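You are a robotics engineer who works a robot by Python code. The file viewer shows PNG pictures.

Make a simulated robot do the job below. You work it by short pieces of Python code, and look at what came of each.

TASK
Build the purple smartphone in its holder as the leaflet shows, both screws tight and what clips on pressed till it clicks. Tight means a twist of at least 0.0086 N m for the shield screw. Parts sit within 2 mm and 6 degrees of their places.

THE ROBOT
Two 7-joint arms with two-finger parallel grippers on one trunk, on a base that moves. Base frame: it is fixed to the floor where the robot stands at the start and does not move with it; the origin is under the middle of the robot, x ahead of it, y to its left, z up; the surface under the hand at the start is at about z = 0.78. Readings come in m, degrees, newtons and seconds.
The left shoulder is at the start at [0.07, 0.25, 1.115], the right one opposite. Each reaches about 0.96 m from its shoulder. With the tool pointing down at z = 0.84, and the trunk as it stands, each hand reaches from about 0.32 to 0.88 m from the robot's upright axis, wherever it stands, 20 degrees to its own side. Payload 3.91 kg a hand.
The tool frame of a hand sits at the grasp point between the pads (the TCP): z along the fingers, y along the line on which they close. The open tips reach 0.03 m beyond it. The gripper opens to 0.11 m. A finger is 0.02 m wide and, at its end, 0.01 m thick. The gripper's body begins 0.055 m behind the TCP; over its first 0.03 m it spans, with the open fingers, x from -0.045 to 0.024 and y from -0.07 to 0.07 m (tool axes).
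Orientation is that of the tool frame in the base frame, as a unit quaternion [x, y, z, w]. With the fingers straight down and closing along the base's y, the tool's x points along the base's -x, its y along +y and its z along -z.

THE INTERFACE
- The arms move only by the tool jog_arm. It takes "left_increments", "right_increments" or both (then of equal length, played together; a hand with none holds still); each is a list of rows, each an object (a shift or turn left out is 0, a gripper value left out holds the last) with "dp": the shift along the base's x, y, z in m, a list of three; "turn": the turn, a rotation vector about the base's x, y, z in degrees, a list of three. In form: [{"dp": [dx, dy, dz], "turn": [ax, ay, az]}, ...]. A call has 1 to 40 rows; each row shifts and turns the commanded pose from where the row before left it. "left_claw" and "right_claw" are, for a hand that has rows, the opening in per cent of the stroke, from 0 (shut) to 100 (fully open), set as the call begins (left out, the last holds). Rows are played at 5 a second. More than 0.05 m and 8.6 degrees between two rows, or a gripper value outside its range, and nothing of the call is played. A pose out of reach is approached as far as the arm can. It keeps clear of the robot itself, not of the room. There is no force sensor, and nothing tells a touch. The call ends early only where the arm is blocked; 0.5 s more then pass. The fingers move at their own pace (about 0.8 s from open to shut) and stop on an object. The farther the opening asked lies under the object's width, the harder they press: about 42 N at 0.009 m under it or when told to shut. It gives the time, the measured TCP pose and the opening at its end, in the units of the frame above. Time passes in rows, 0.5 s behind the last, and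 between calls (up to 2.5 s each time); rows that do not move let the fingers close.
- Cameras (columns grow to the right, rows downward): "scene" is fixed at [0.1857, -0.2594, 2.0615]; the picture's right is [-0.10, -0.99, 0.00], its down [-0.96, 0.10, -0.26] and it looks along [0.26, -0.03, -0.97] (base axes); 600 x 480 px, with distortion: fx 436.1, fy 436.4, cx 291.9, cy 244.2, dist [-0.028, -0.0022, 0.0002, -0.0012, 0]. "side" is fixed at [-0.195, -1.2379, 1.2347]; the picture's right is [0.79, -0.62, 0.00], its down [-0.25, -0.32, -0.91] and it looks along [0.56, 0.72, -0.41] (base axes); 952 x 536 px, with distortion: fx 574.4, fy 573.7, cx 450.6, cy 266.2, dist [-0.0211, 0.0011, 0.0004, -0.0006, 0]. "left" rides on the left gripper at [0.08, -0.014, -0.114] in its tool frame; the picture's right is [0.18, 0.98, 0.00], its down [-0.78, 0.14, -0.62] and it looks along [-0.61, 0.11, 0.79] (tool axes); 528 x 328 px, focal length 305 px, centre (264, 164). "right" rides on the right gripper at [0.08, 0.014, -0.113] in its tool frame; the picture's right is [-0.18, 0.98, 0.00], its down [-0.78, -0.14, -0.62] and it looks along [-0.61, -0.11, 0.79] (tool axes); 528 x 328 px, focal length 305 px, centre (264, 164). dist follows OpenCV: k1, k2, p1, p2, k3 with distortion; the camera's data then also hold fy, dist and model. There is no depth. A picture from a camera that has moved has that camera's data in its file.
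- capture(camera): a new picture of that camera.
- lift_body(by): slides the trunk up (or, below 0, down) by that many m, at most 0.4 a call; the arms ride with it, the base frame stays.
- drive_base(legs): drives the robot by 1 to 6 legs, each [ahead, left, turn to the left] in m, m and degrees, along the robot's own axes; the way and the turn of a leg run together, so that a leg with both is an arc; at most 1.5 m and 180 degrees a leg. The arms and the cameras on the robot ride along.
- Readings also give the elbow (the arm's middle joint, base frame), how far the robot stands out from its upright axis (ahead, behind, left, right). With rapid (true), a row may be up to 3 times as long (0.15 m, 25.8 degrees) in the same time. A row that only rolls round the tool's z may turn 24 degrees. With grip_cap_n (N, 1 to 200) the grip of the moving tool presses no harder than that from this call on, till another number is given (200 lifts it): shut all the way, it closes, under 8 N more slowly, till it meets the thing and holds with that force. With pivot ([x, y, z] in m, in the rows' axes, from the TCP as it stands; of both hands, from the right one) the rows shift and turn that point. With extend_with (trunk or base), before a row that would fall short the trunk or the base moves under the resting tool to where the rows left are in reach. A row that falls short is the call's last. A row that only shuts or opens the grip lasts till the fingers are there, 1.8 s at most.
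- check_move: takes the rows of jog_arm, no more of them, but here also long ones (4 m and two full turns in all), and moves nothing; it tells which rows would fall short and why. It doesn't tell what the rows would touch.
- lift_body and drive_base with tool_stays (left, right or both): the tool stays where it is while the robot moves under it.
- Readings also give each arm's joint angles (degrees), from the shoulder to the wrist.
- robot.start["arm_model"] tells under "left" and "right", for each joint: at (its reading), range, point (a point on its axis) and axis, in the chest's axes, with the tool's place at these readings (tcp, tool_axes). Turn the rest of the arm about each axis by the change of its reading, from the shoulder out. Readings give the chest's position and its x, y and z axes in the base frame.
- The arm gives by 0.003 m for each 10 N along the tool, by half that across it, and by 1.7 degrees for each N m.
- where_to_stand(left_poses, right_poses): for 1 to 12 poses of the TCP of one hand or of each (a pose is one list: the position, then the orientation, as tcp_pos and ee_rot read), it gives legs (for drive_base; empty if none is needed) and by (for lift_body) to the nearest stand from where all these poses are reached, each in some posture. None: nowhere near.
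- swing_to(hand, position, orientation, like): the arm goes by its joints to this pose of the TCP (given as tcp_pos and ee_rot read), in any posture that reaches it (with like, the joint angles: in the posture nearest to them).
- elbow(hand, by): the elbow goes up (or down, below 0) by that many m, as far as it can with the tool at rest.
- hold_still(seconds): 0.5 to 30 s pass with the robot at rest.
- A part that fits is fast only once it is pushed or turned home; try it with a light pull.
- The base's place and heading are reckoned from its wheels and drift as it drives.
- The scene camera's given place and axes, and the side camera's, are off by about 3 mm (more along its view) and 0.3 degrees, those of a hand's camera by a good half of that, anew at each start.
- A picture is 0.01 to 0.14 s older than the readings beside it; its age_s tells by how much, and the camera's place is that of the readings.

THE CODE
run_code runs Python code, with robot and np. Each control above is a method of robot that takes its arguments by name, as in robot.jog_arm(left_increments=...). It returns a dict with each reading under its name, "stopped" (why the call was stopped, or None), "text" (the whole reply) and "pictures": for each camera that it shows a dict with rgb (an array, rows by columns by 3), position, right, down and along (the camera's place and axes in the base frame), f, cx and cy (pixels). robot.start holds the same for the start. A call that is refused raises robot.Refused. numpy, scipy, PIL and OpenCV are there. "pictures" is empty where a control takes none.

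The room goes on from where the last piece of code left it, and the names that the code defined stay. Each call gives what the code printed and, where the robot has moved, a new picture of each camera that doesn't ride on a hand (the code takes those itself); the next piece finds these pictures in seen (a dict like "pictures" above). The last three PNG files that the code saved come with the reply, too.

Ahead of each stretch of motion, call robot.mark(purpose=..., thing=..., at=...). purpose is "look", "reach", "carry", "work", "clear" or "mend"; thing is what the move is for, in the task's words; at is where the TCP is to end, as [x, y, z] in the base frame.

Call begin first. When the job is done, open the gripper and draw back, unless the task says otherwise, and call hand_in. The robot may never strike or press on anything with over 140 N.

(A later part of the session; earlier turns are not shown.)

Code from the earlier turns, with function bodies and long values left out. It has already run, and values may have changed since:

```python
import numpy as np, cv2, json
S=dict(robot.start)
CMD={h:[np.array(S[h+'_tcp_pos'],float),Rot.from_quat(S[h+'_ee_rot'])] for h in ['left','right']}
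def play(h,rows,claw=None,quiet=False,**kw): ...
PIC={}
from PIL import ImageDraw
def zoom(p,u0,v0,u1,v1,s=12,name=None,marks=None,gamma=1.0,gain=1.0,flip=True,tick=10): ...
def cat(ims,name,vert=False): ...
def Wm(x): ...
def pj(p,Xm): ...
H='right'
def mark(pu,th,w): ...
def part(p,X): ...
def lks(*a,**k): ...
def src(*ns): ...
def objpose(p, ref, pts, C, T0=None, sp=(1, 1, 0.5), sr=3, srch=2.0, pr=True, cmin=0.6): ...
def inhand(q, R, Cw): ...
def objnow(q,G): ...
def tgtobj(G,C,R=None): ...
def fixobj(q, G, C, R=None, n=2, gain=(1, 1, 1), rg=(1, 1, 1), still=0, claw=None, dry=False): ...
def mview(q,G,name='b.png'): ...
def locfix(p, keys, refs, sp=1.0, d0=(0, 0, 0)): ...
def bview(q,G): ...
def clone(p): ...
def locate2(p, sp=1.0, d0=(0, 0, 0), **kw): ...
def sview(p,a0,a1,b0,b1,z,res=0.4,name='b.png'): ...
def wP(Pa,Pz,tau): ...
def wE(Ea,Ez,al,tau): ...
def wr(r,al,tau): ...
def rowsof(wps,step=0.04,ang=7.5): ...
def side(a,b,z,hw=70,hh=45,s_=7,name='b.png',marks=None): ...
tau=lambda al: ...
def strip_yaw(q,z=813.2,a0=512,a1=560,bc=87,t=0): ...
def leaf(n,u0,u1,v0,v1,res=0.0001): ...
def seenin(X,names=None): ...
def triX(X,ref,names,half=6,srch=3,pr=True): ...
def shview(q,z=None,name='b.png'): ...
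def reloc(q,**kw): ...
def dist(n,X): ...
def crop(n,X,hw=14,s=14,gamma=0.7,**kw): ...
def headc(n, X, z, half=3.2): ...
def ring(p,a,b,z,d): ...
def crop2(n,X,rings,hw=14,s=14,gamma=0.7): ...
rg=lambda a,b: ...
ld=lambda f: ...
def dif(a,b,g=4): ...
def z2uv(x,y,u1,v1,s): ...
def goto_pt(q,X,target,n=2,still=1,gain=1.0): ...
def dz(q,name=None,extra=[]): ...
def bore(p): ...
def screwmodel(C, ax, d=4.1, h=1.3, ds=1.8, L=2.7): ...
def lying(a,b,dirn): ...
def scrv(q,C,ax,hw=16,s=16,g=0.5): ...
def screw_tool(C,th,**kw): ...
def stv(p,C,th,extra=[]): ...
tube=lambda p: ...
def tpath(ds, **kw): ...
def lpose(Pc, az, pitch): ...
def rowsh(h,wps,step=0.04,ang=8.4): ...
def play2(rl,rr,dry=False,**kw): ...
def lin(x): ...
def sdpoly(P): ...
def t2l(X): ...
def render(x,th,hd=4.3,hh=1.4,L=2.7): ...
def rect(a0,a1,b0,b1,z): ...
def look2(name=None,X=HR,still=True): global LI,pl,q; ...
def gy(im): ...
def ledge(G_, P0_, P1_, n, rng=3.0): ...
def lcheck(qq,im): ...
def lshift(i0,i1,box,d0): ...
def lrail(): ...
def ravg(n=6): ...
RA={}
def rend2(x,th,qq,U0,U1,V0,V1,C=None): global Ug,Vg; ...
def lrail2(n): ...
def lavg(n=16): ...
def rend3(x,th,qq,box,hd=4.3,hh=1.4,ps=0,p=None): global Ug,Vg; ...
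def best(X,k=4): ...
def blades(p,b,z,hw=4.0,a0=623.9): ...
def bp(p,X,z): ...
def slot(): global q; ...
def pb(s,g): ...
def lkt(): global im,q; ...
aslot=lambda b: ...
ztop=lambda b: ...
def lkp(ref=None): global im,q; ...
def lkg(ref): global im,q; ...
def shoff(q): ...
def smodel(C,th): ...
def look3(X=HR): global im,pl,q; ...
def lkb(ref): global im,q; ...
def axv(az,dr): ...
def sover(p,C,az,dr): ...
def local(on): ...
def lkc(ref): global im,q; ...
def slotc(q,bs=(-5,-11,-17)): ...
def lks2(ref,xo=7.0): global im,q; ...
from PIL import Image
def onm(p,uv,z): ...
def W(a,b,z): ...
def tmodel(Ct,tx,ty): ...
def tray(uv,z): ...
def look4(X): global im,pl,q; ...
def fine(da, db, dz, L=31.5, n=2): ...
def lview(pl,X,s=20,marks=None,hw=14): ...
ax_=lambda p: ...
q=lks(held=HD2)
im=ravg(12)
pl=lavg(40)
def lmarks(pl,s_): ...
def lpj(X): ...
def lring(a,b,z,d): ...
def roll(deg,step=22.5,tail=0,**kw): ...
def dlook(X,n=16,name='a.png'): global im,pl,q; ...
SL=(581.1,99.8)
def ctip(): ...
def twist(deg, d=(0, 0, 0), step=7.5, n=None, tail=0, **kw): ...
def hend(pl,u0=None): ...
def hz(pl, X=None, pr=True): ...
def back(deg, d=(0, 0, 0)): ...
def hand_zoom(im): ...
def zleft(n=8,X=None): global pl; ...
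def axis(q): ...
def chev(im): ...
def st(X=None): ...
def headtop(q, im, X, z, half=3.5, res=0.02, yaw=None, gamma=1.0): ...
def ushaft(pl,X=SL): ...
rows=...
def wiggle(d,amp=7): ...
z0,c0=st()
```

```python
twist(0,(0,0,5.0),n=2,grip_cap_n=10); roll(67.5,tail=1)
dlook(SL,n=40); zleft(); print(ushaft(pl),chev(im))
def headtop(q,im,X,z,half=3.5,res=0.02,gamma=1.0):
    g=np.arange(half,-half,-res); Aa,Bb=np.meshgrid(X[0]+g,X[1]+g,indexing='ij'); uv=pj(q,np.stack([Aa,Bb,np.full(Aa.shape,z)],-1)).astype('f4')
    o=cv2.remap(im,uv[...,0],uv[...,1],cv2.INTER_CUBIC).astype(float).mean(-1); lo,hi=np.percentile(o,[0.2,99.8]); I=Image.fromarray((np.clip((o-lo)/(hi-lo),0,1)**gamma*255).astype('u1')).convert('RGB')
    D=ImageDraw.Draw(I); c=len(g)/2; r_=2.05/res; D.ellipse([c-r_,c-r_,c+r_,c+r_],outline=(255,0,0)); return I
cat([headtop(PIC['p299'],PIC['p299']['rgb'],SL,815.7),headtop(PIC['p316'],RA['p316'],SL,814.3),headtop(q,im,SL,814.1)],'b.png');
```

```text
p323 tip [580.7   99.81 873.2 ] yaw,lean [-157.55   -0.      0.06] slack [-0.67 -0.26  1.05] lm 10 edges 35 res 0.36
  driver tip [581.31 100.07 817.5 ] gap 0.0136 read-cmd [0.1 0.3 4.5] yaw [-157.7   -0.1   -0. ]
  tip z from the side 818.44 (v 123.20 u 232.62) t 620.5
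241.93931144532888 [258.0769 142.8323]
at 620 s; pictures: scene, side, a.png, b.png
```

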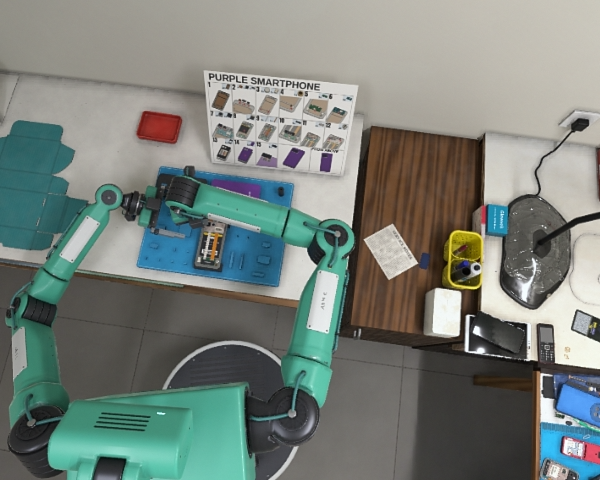

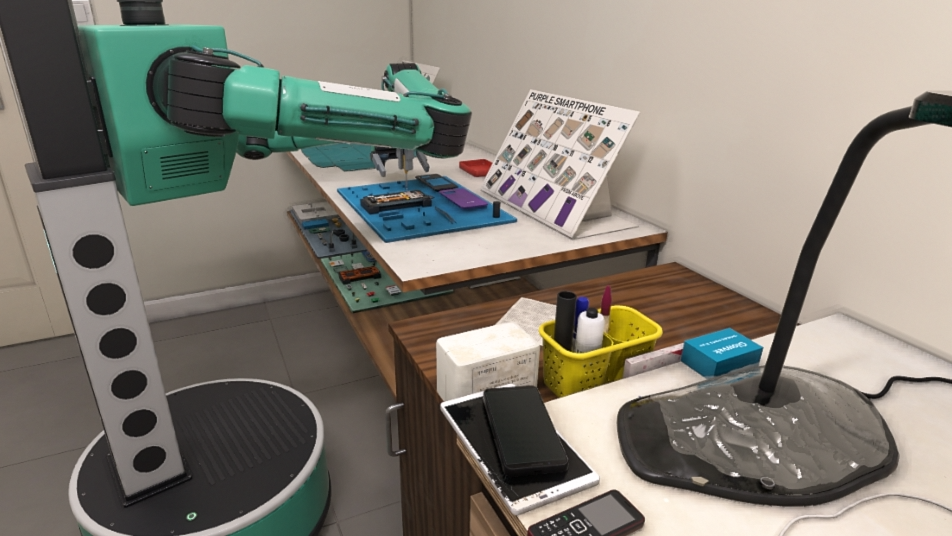

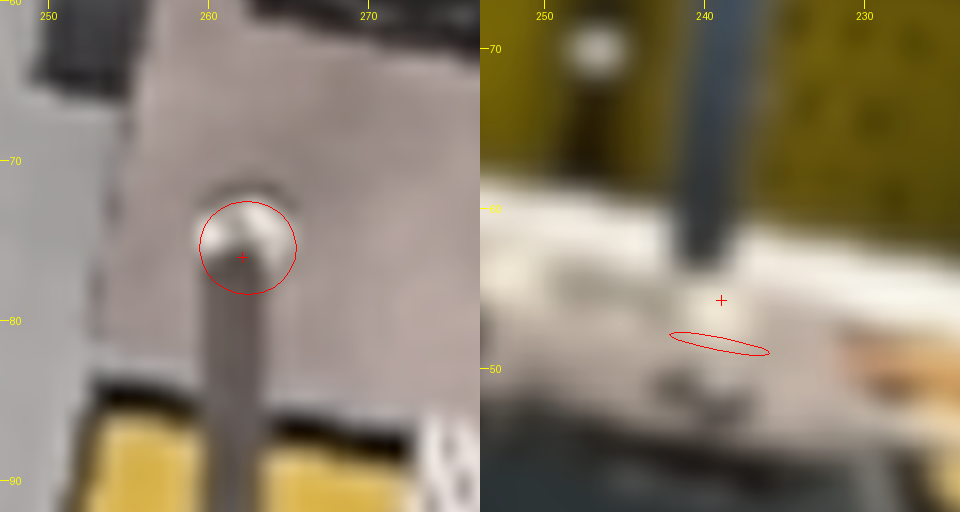

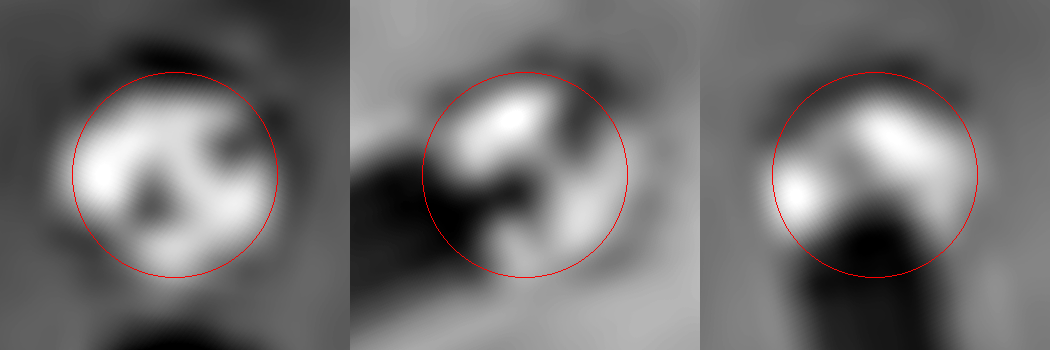

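```python
XD=tray((261.75,75.2),85.1); print(XD,part(q,XD)); WAND=np.array([XD[0]-1.3,XD[1]-0.25]); print(WAND)
twist(22.5,(-0.78,-0.78,-3.3),n=3,tail=1)
dlook(SL,n=30); zleft(); print(ushaft(pl))
```

```text
[ 1.5588 -0.047  85.1   ] [582.116  100.5123 818.1047]
[ 0.2588 -0.297 ]
  p324 tip [579.29  98.97 869.9 ] yaw,lean [-135.09   -0.08   -0.03] slack [-1.45 -0.3   1.05] lm 8 edges 43 res 0.41
  driver tip [580.28 100.08 814.8 ] gap 0.0136 read-cmd [-0.8  0.3  5. ] yaw [-135.1   -0.4    0.2]
  tip z from the side 815.30 (v 118.86 u 230.85) t 621.9
239.20792450763338
at 622 s; pictures: scene, side, a.png
```

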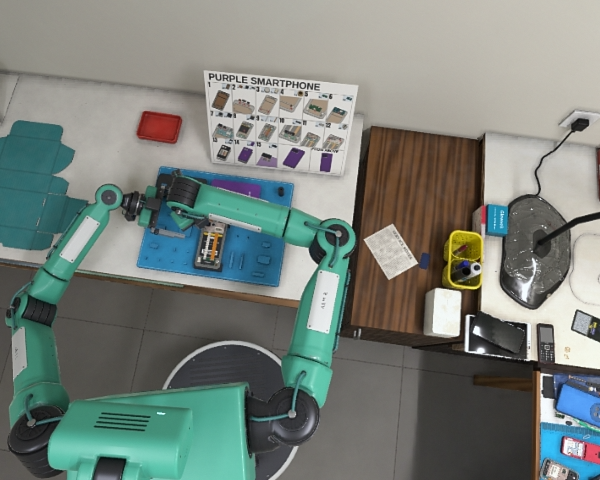

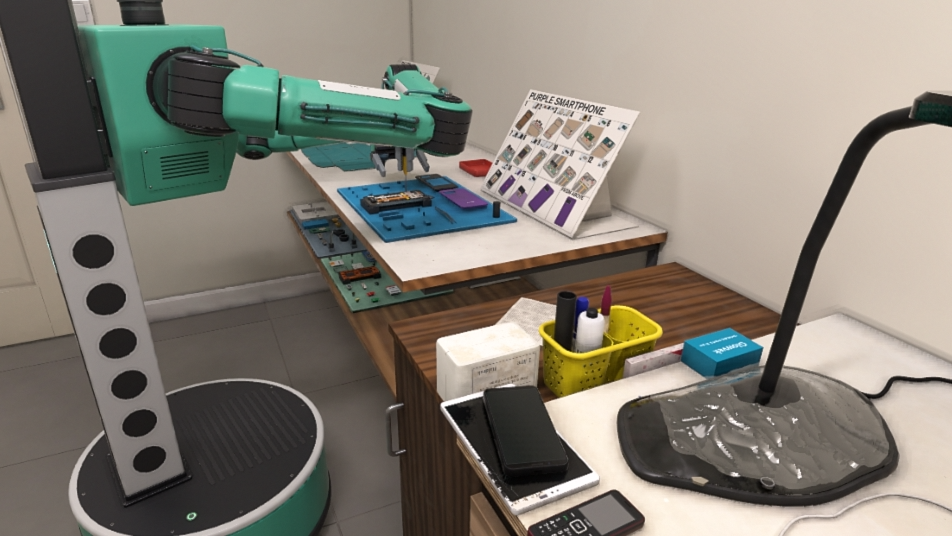

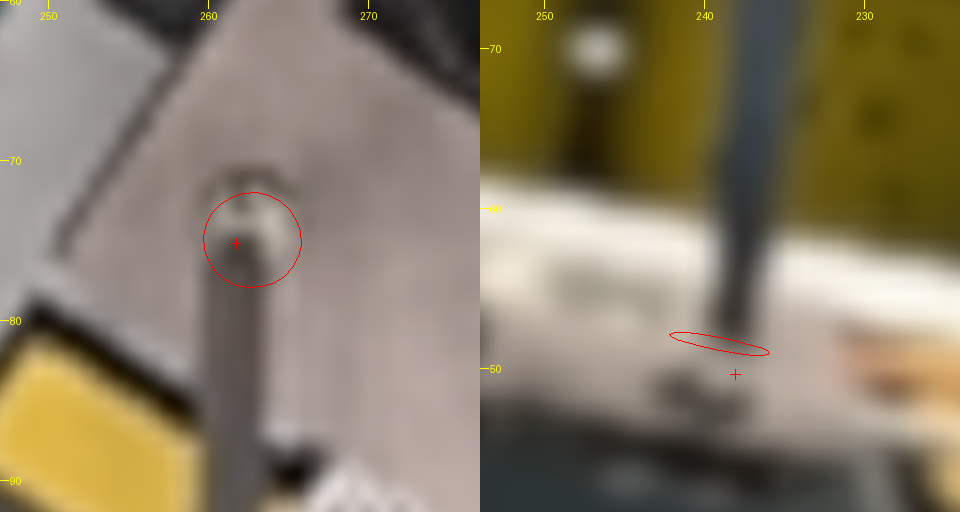

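```python
twist(0,(0.9,-0.15,0),n=1,tail=1)
dlook(SL,n=30); zleft(); print(ushaft(pl))
```

```text
p325 tip [580.37  98.47 868.85] yaw,lean [-135.13   -0.12   -0.04] slack [-1.27 -0.65  0.  ] lm 8 edges 43 res 0.36
  driver tip [581.32  99.57 813.75] gap 0.0136 read-cmd [-0.  -0.4  4.4] yaw [-135.3   -0.4    0.3]
  tip z from the side 814.06 (v 117.52 u 232.66) t 622.8
241.14154748503566
at 623 s; pictures: scene, side, a.png
```

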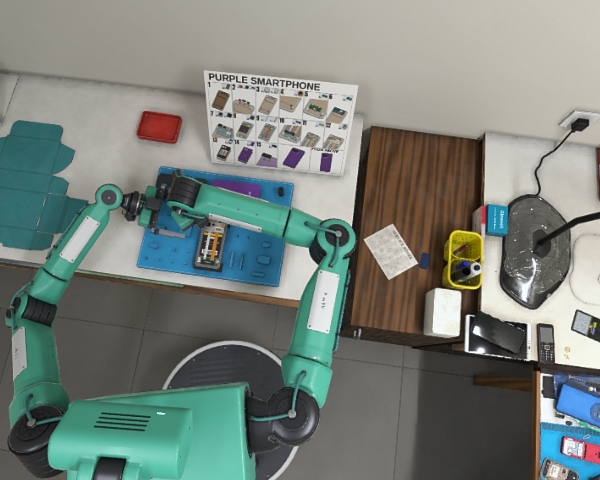

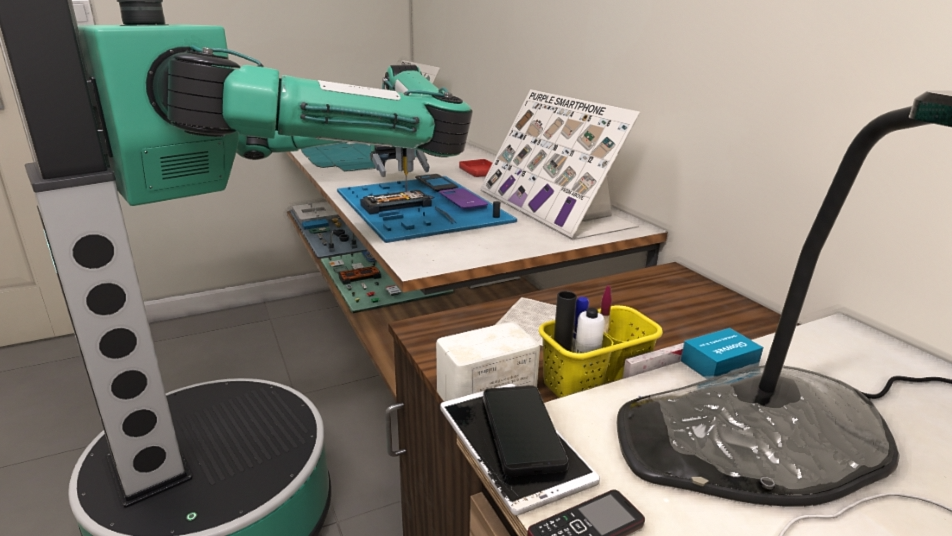

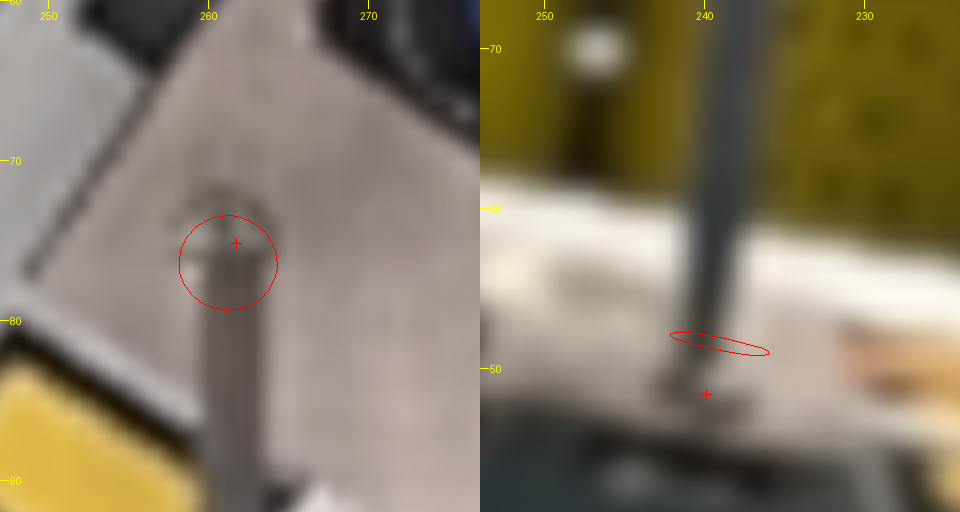

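```python
twist(0,(-0.2,0.25,-1.2),n=2); z=zleft(); print(ushaft(pl))
if z>813.4:
    wiggle((-0.3,0.35,-0.3),5); z=zleft(); print(ushaft(pl))
dlook(SL,n=20);
```

```text
tip z from the side 813.98 (v 117.41 u 232.57) t 623.4
241.08297973236938
  tip z from the side 813.02 (v 116.03 u 231.76) t 624.8
240.15445703813157
  p326 tip [579.91  99.22 867.93] yaw,lean [-135.21   -0.06   -0.21] slack [-1.23 -0.5   0.58] lm 8 edges 43 res 0.35
  driver tip [580.92 100.15 812.83] gap 0.0136 read-cmd [ 0.1 -0.8  5.6] yaw [-135.3   -0.4   -0.1]
at 625 s; pictures: scene, side, a.png
```

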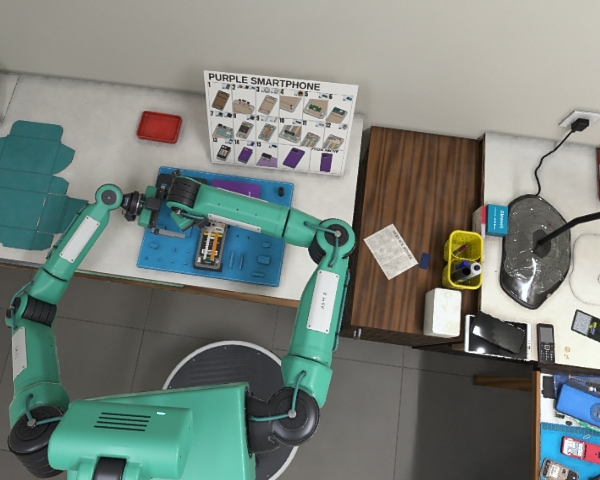

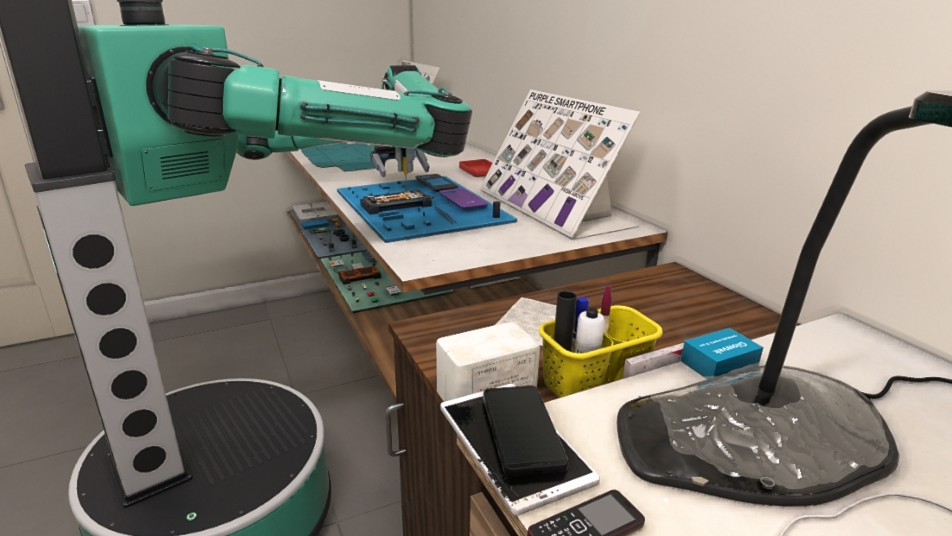

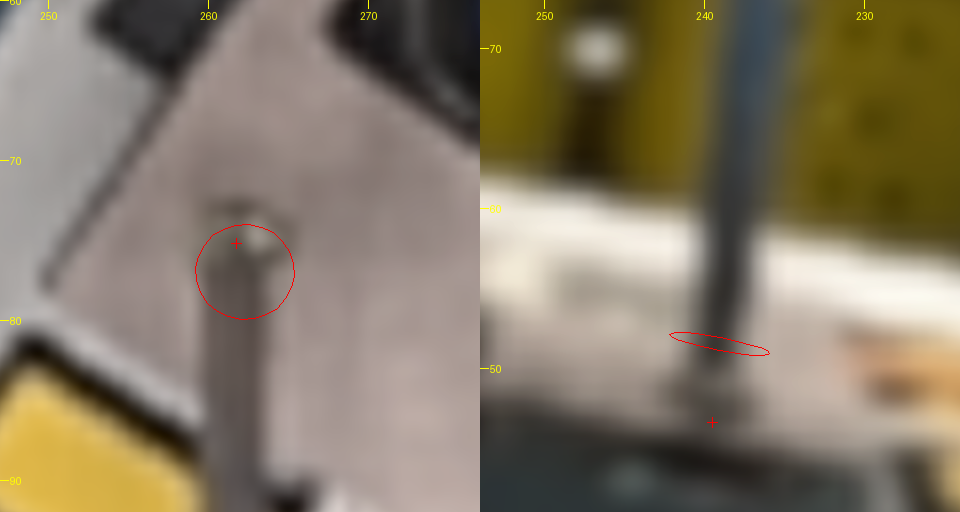

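```python
twist(0,(0.1,-0.1,-1.3),n=2,grip_cap_n=5)
z0,c0=st()
for i in range(6):
    roll(-21.5,step=7.5); z,c=st(); print('     u',round(ushaft(pl),2))
    if abs(c[0]-c0[0])>0.8 or S['right_finger_gap']>0.0142 or z>z0+0.5: break
dlook(SL);
```

```text
tip z from the side 812.87 (v 115.88 u 232.02) t 625.8
     yaw -135 gap 13.6 chevron [258.2  142.75] lag -0.35
  tip z from the side 812.53 (v 115.53 u 232.58) t 626.8
     yaw -157 gap 13.6 chevron [258.17 142.85] lag -0.41
     u 240.63
  tip z from the side 812.16 (v 115.04 u 232.60) t 627.7
     yaw -178 gap 13.6 chevron [258.19 142.79] lag -0.37
     u 240.61
  tip z from the side 812.42 (v 115.31 u 232.19) t 628.6
     yaw 160 gap 13.6 chevron [258.14 142.72] lag -0.42
     u 240.36
  tip z from the side 812.52 (v 115.43 u 232.07) t 629.5
     yaw 139 gap 13.6 chevron [258.02 142.8 ] lag -0.23
     u 240.45
  tip z from the side 812.72 (v 115.64 u 231.78) t 630.4
     yaw 117 gap 13.6 chevron [257.87 142.75] lag -0.14
     u 240.32
  tip z from the side 812.72 (v 115.57 u 231.32) t 631.4
     yaw 96 gap 13.6 chevron [257.85 142.74] lag -0.23
     u 240.33
  p327 tip [580.96 100.22 867.  ] yaw,lean [95.74 -0.11  0.46] slack [-0.27  0.6   0.95] lm 17 edges 35 res 0.35
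  driver tip [581.06  99.12 811.89] gap 0.0136 read-cmd [ 0.4 -1.7  5.3] yaw [95.8 -0.   0.2]
at 632 s; pictures: scene, side, a.png
```

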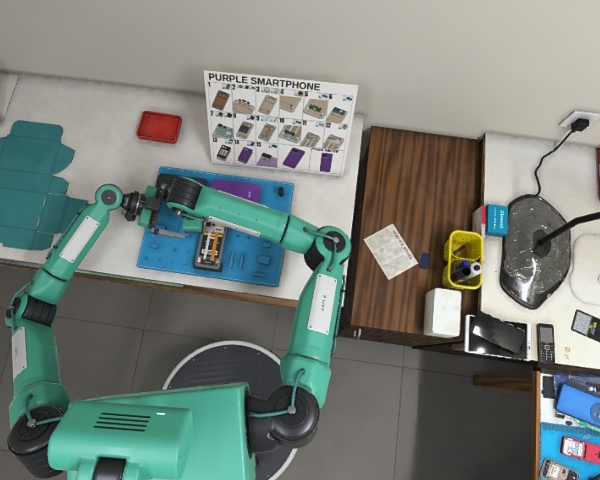

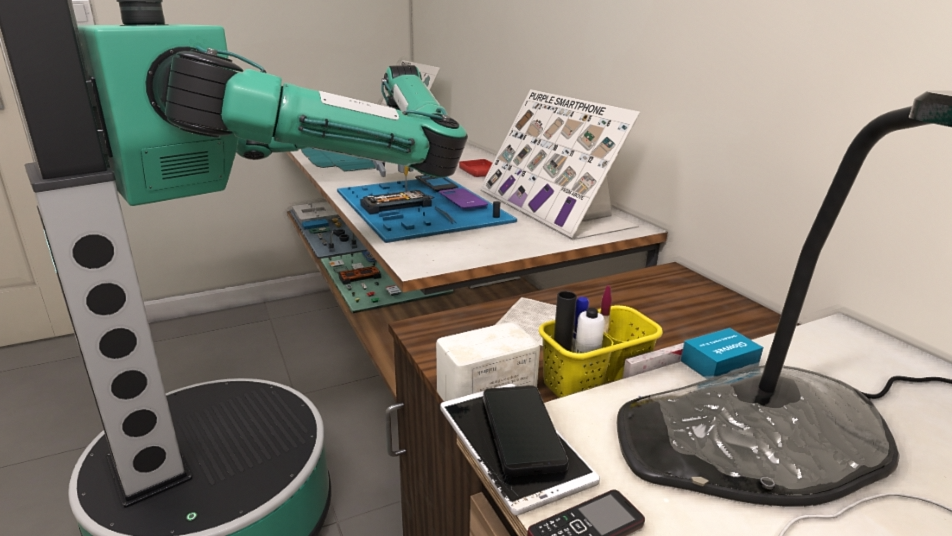

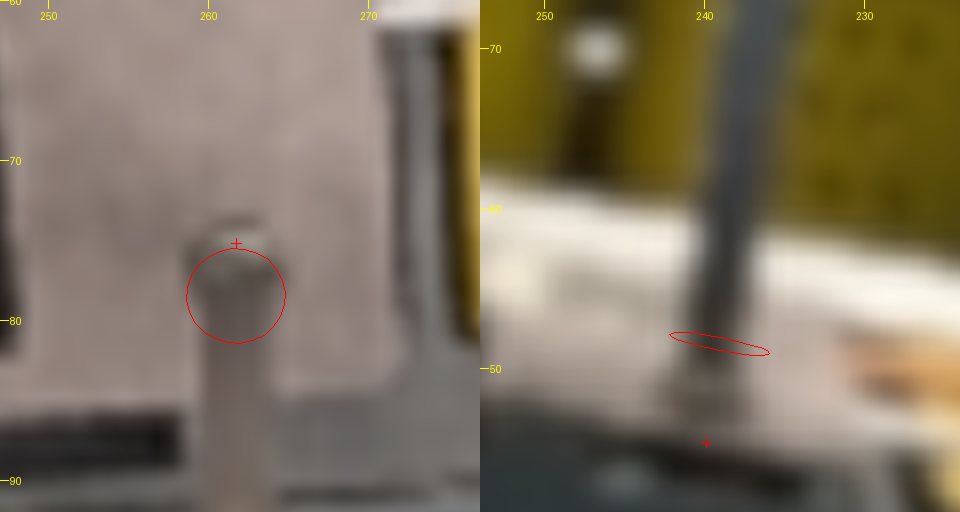

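```python
twist(0,(0,0,4.5),n=2,tail=1,grip_cap_n=10)
dlook(SL,n=40); zleft(); print(ushaft(pl),chev(im))
cat([headtop(PIC['p323'],RA['p323'],SL,814.1),headtop(PIC['p324'],RA['p324'],SL,814.1),headtop(q,im,SL,814.0)],'b.png');
```

```text
p328 tip [581.9  100.58 867.12] yaw,lean [95.57 -1.16 -0.01] slack [ 0.66  0.96 -3.43] lm 15 edges 35 res 0.42
  driver tip [580.98  99.02 812.02] gap 0.0136 read-cmd [-1.3 -0.2  2.9] yaw [95.7 -0.1  0.1]
  tip z from the side 815.76 (v 119.39 u 230.49) t 633.0
239.95901523629686 [257.7173 142.8339]
at 633 s; pictures: scene, side, a.png, b.png
```

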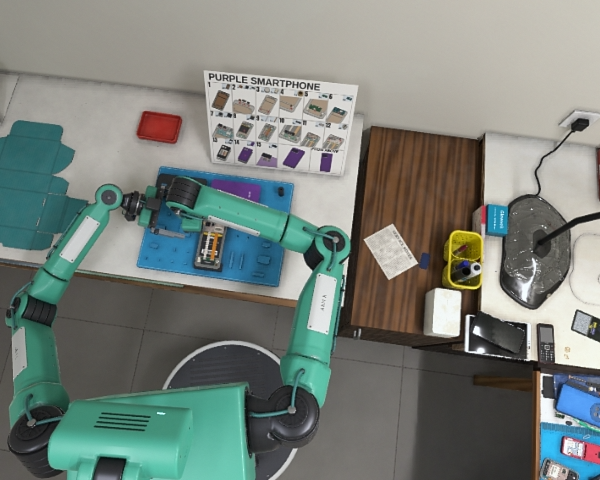

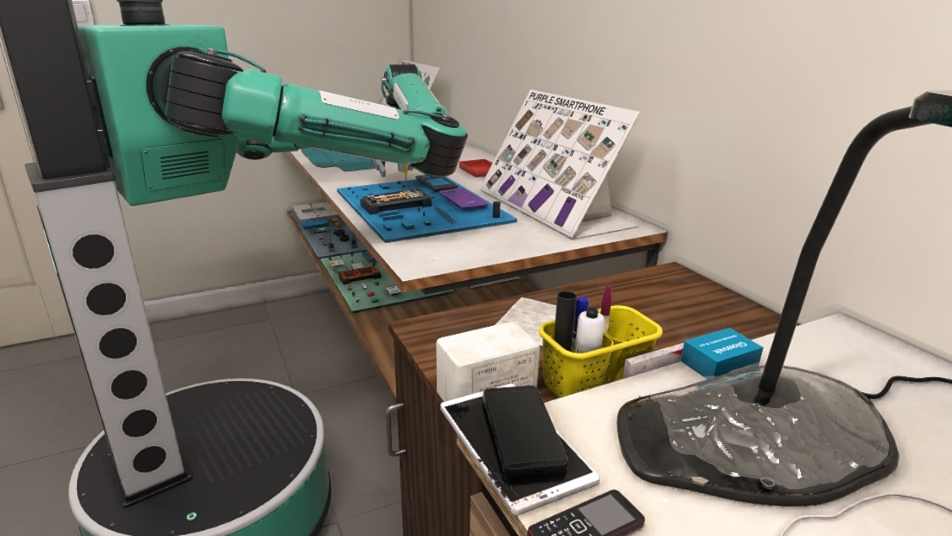

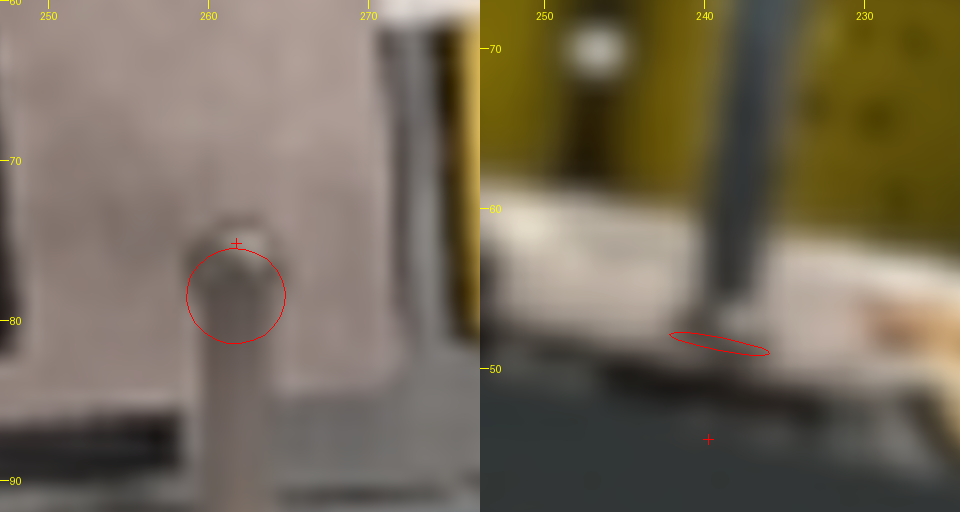

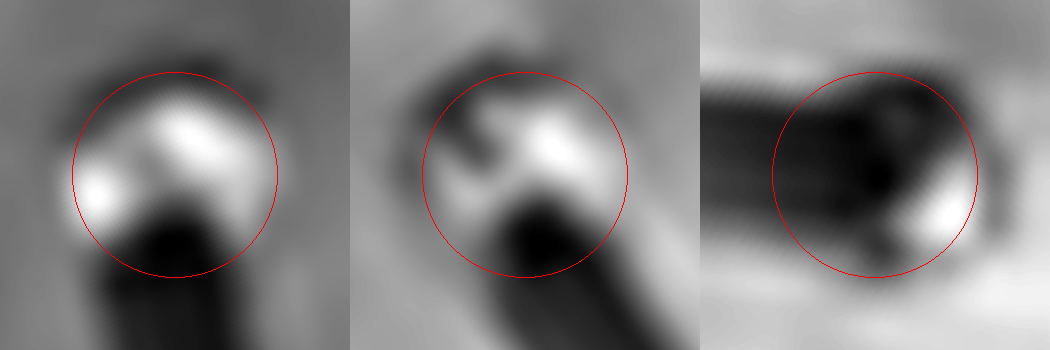

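```python
plUP=pl
mark('mend','smartphone',(CMD[H][0]-np.array([0,0,0.0045]),CMD[H][1]))
twist(0,(0,0,-4.5),n=4,tail=1)
dlook(SL,n=20); zleft(); print(ushaft(pl),chev(im))
cat([zoom(p_,130,0,330,80,5,gamma=0.7,gain=1.1) for p_ in (PIC['l_p327'],plUP,pl)],'b.png',True);
```

```text
p329 tip [581.35 101.33 866.9 ] yaw,lean [95.64 -0.47 -0.7 ] slack [0.11 1.71 0.85] lm 16 edges 35 res 0.51
  driver tip [581.1   99.11 811.82] gap 0.0136 read-cmd [-1.2 -0.4  6.9] yaw [95.7  0.1  0.1]
  tip z from the side 815.14 (v 118.71 u 231.29) t 634.7
240.90357158362593 [257.7711 142.7992]
at 635 s; pictures: scene, side, a.png, b.png
```

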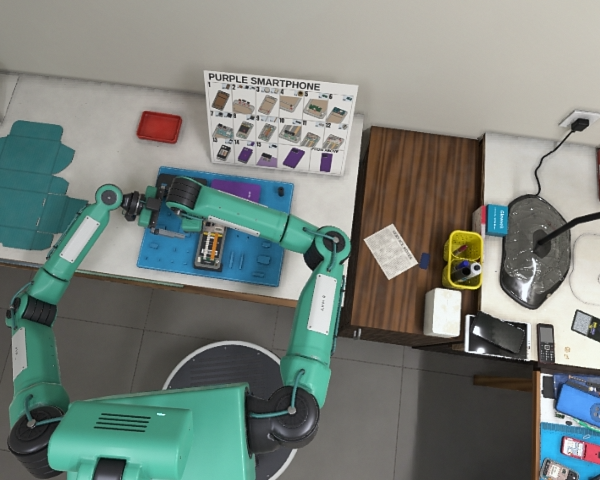

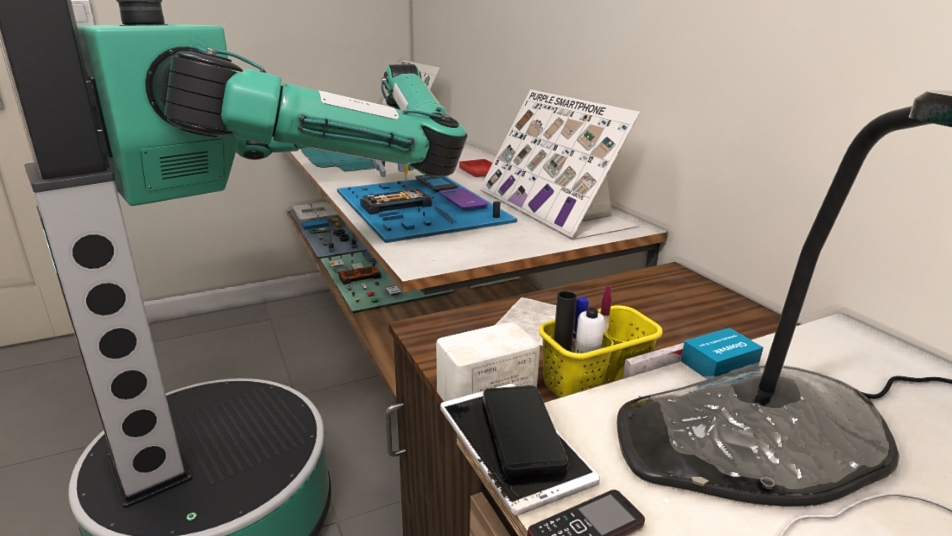

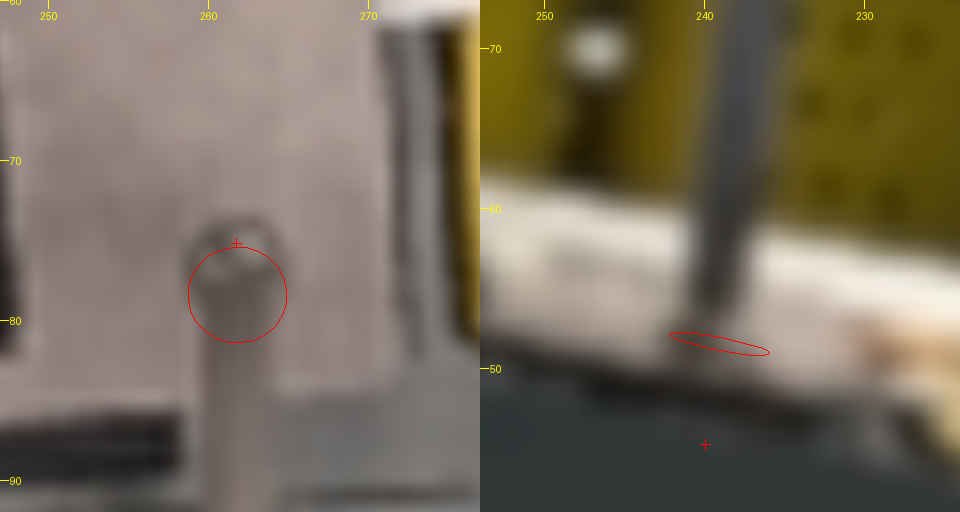

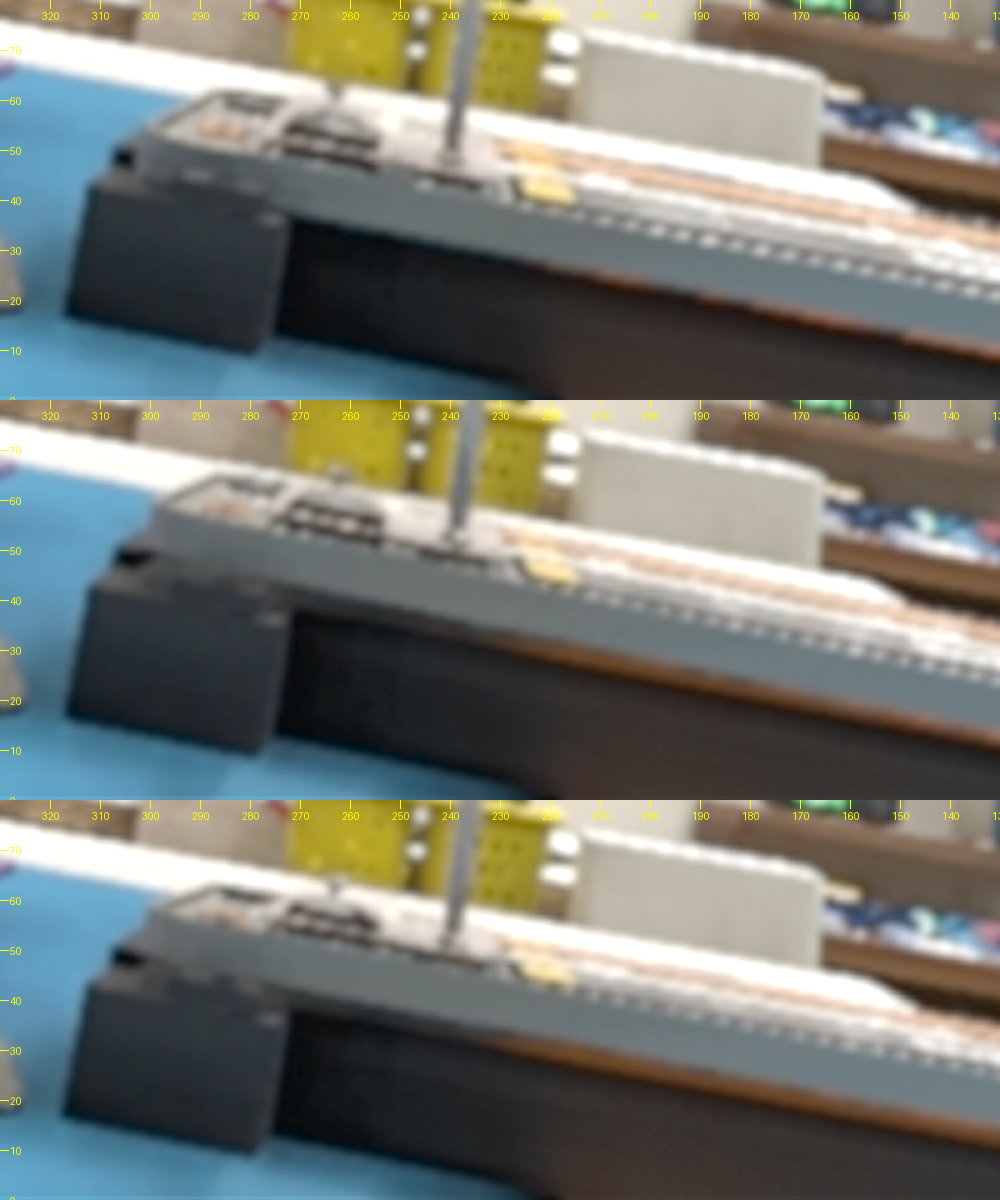

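```python
twist(0,(0,0,3.0),n=2,tail=1)
dlook(SL,n=20); zleft()
Image.fromarray(im).resize((1056,656),Image.LANCZOS).save('b.png')
cat([zoom(p_,0,0,330,80,3,gamma=0.7,gain=1.1) for p_ in (PIC['l_p327'],plUP,pl)],'c.png',True);
cat([zoom(i_,240,20,440,160,5,flip=False,gamma=0.7) for i_ in (RA['p327'],im)],'a.png',True);
```

```text
p330 tip [581.04 102.03 866.87] yaw,lean [95.61 -0.17 -1.42] slack [-0.19  2.41 -2.18] lm 15 edges 35 res 0.54
  driver tip [581.08  99.12 811.82] gap 0.0136 read-cmd [-1.1 -0.8  3.9] yaw [95.7 -0.   0.2]
  tip z from the side 815.03 (v 118.52 u 231.01) t 635.8
at 636 s; pictures: scene, side, b.png, c.png, a.png
```

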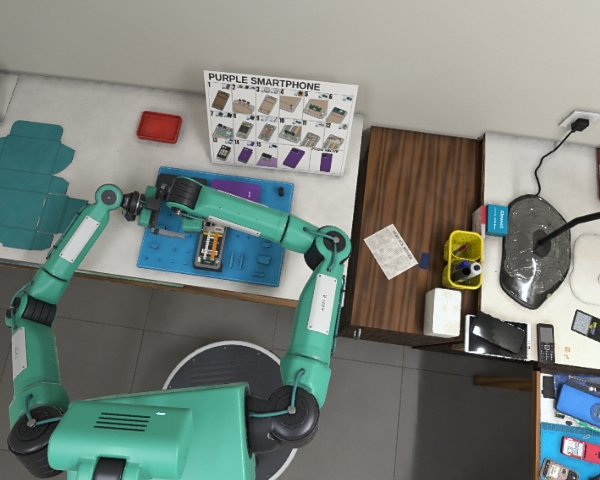

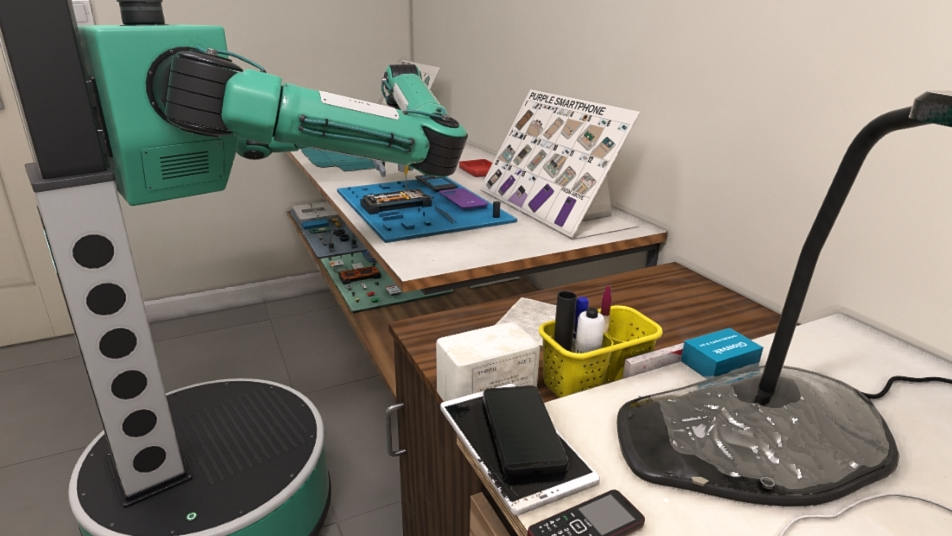

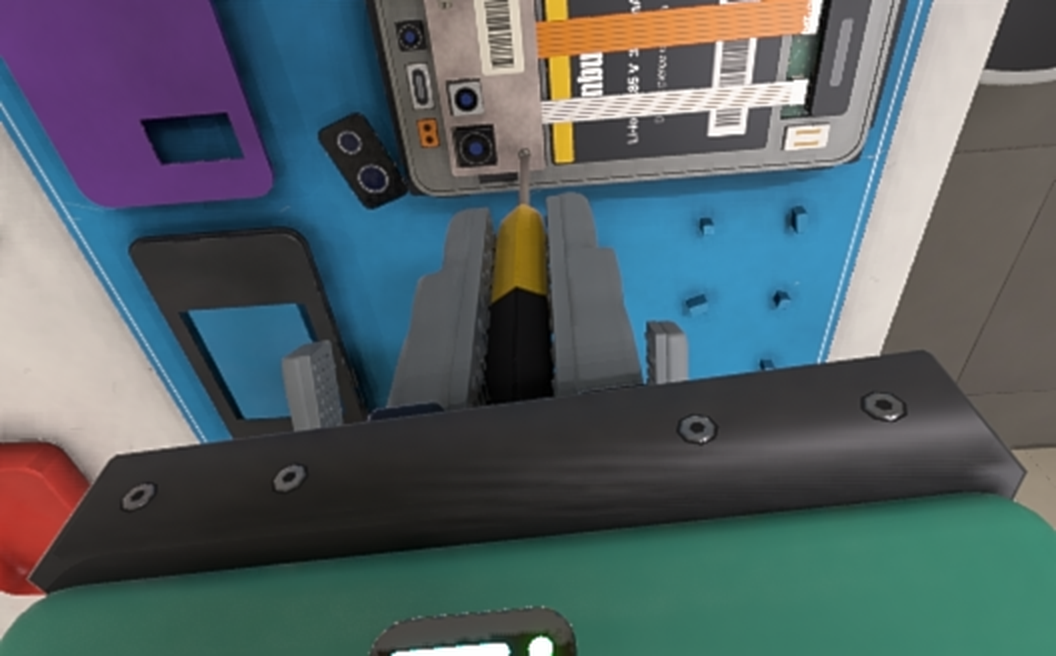

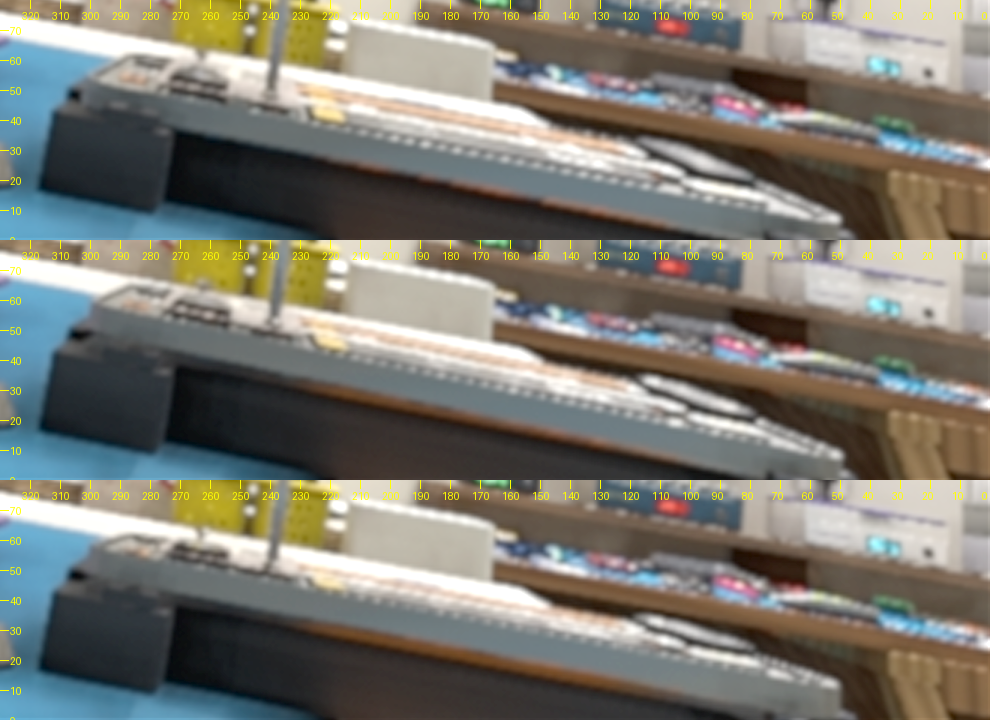

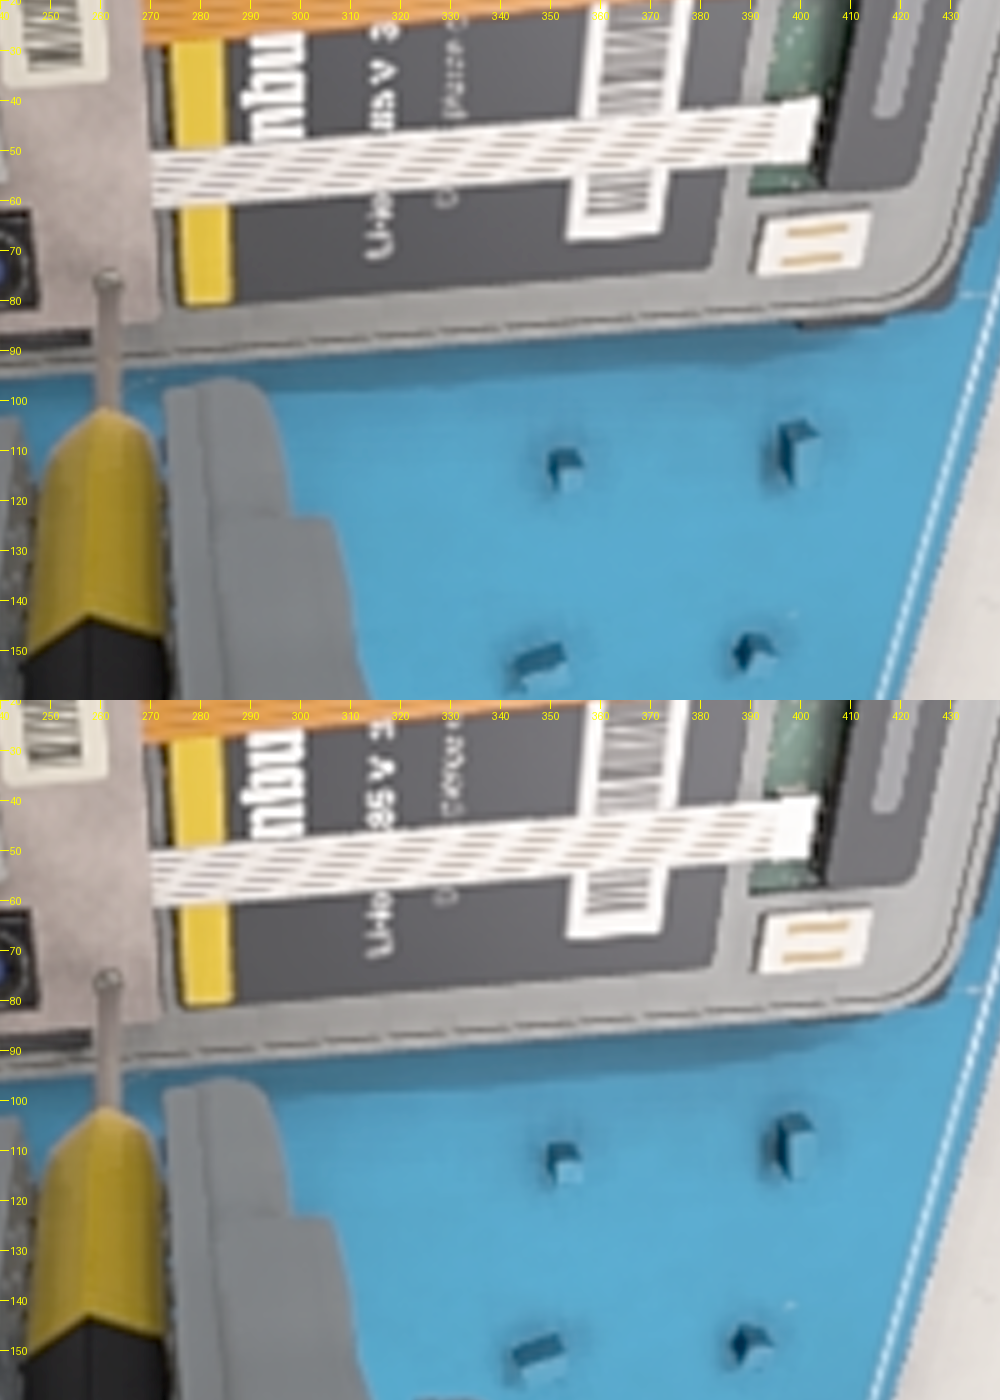

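```python
twist(0.6,(0,-1.3,0.9),n=2,tail=1,grip_cap_n=20)
twist(0,(0,0,-3.9),n=4,tail=1)
dlook(SL,n=20); zleft(); print(chev(im))
cat([zoom(p_,0,0,330,80,3,gamma=0.7,gain=1.1) for p_ in (PIC['l_p327'],pl)],'c.png',True);
```

```text
p331 tip [580.95  96.46 866.82] yaw,lean [96.65 -0.1   0.23] slack [-0.29 -1.86  0.77] lm 3 edges 18 res 0.4
  driver tip [581.08  95.14 811.72] gap 0.0134 read-cmd [-1.2  0.3  6.3] yaw [96.3  0.2  0.3]
  tip z from the side 812.70 (v 115.61 u 231.78) t 638.5
[257.69   142.8521]
at 638 s; pictures: scene, side, a.png, c.png
```

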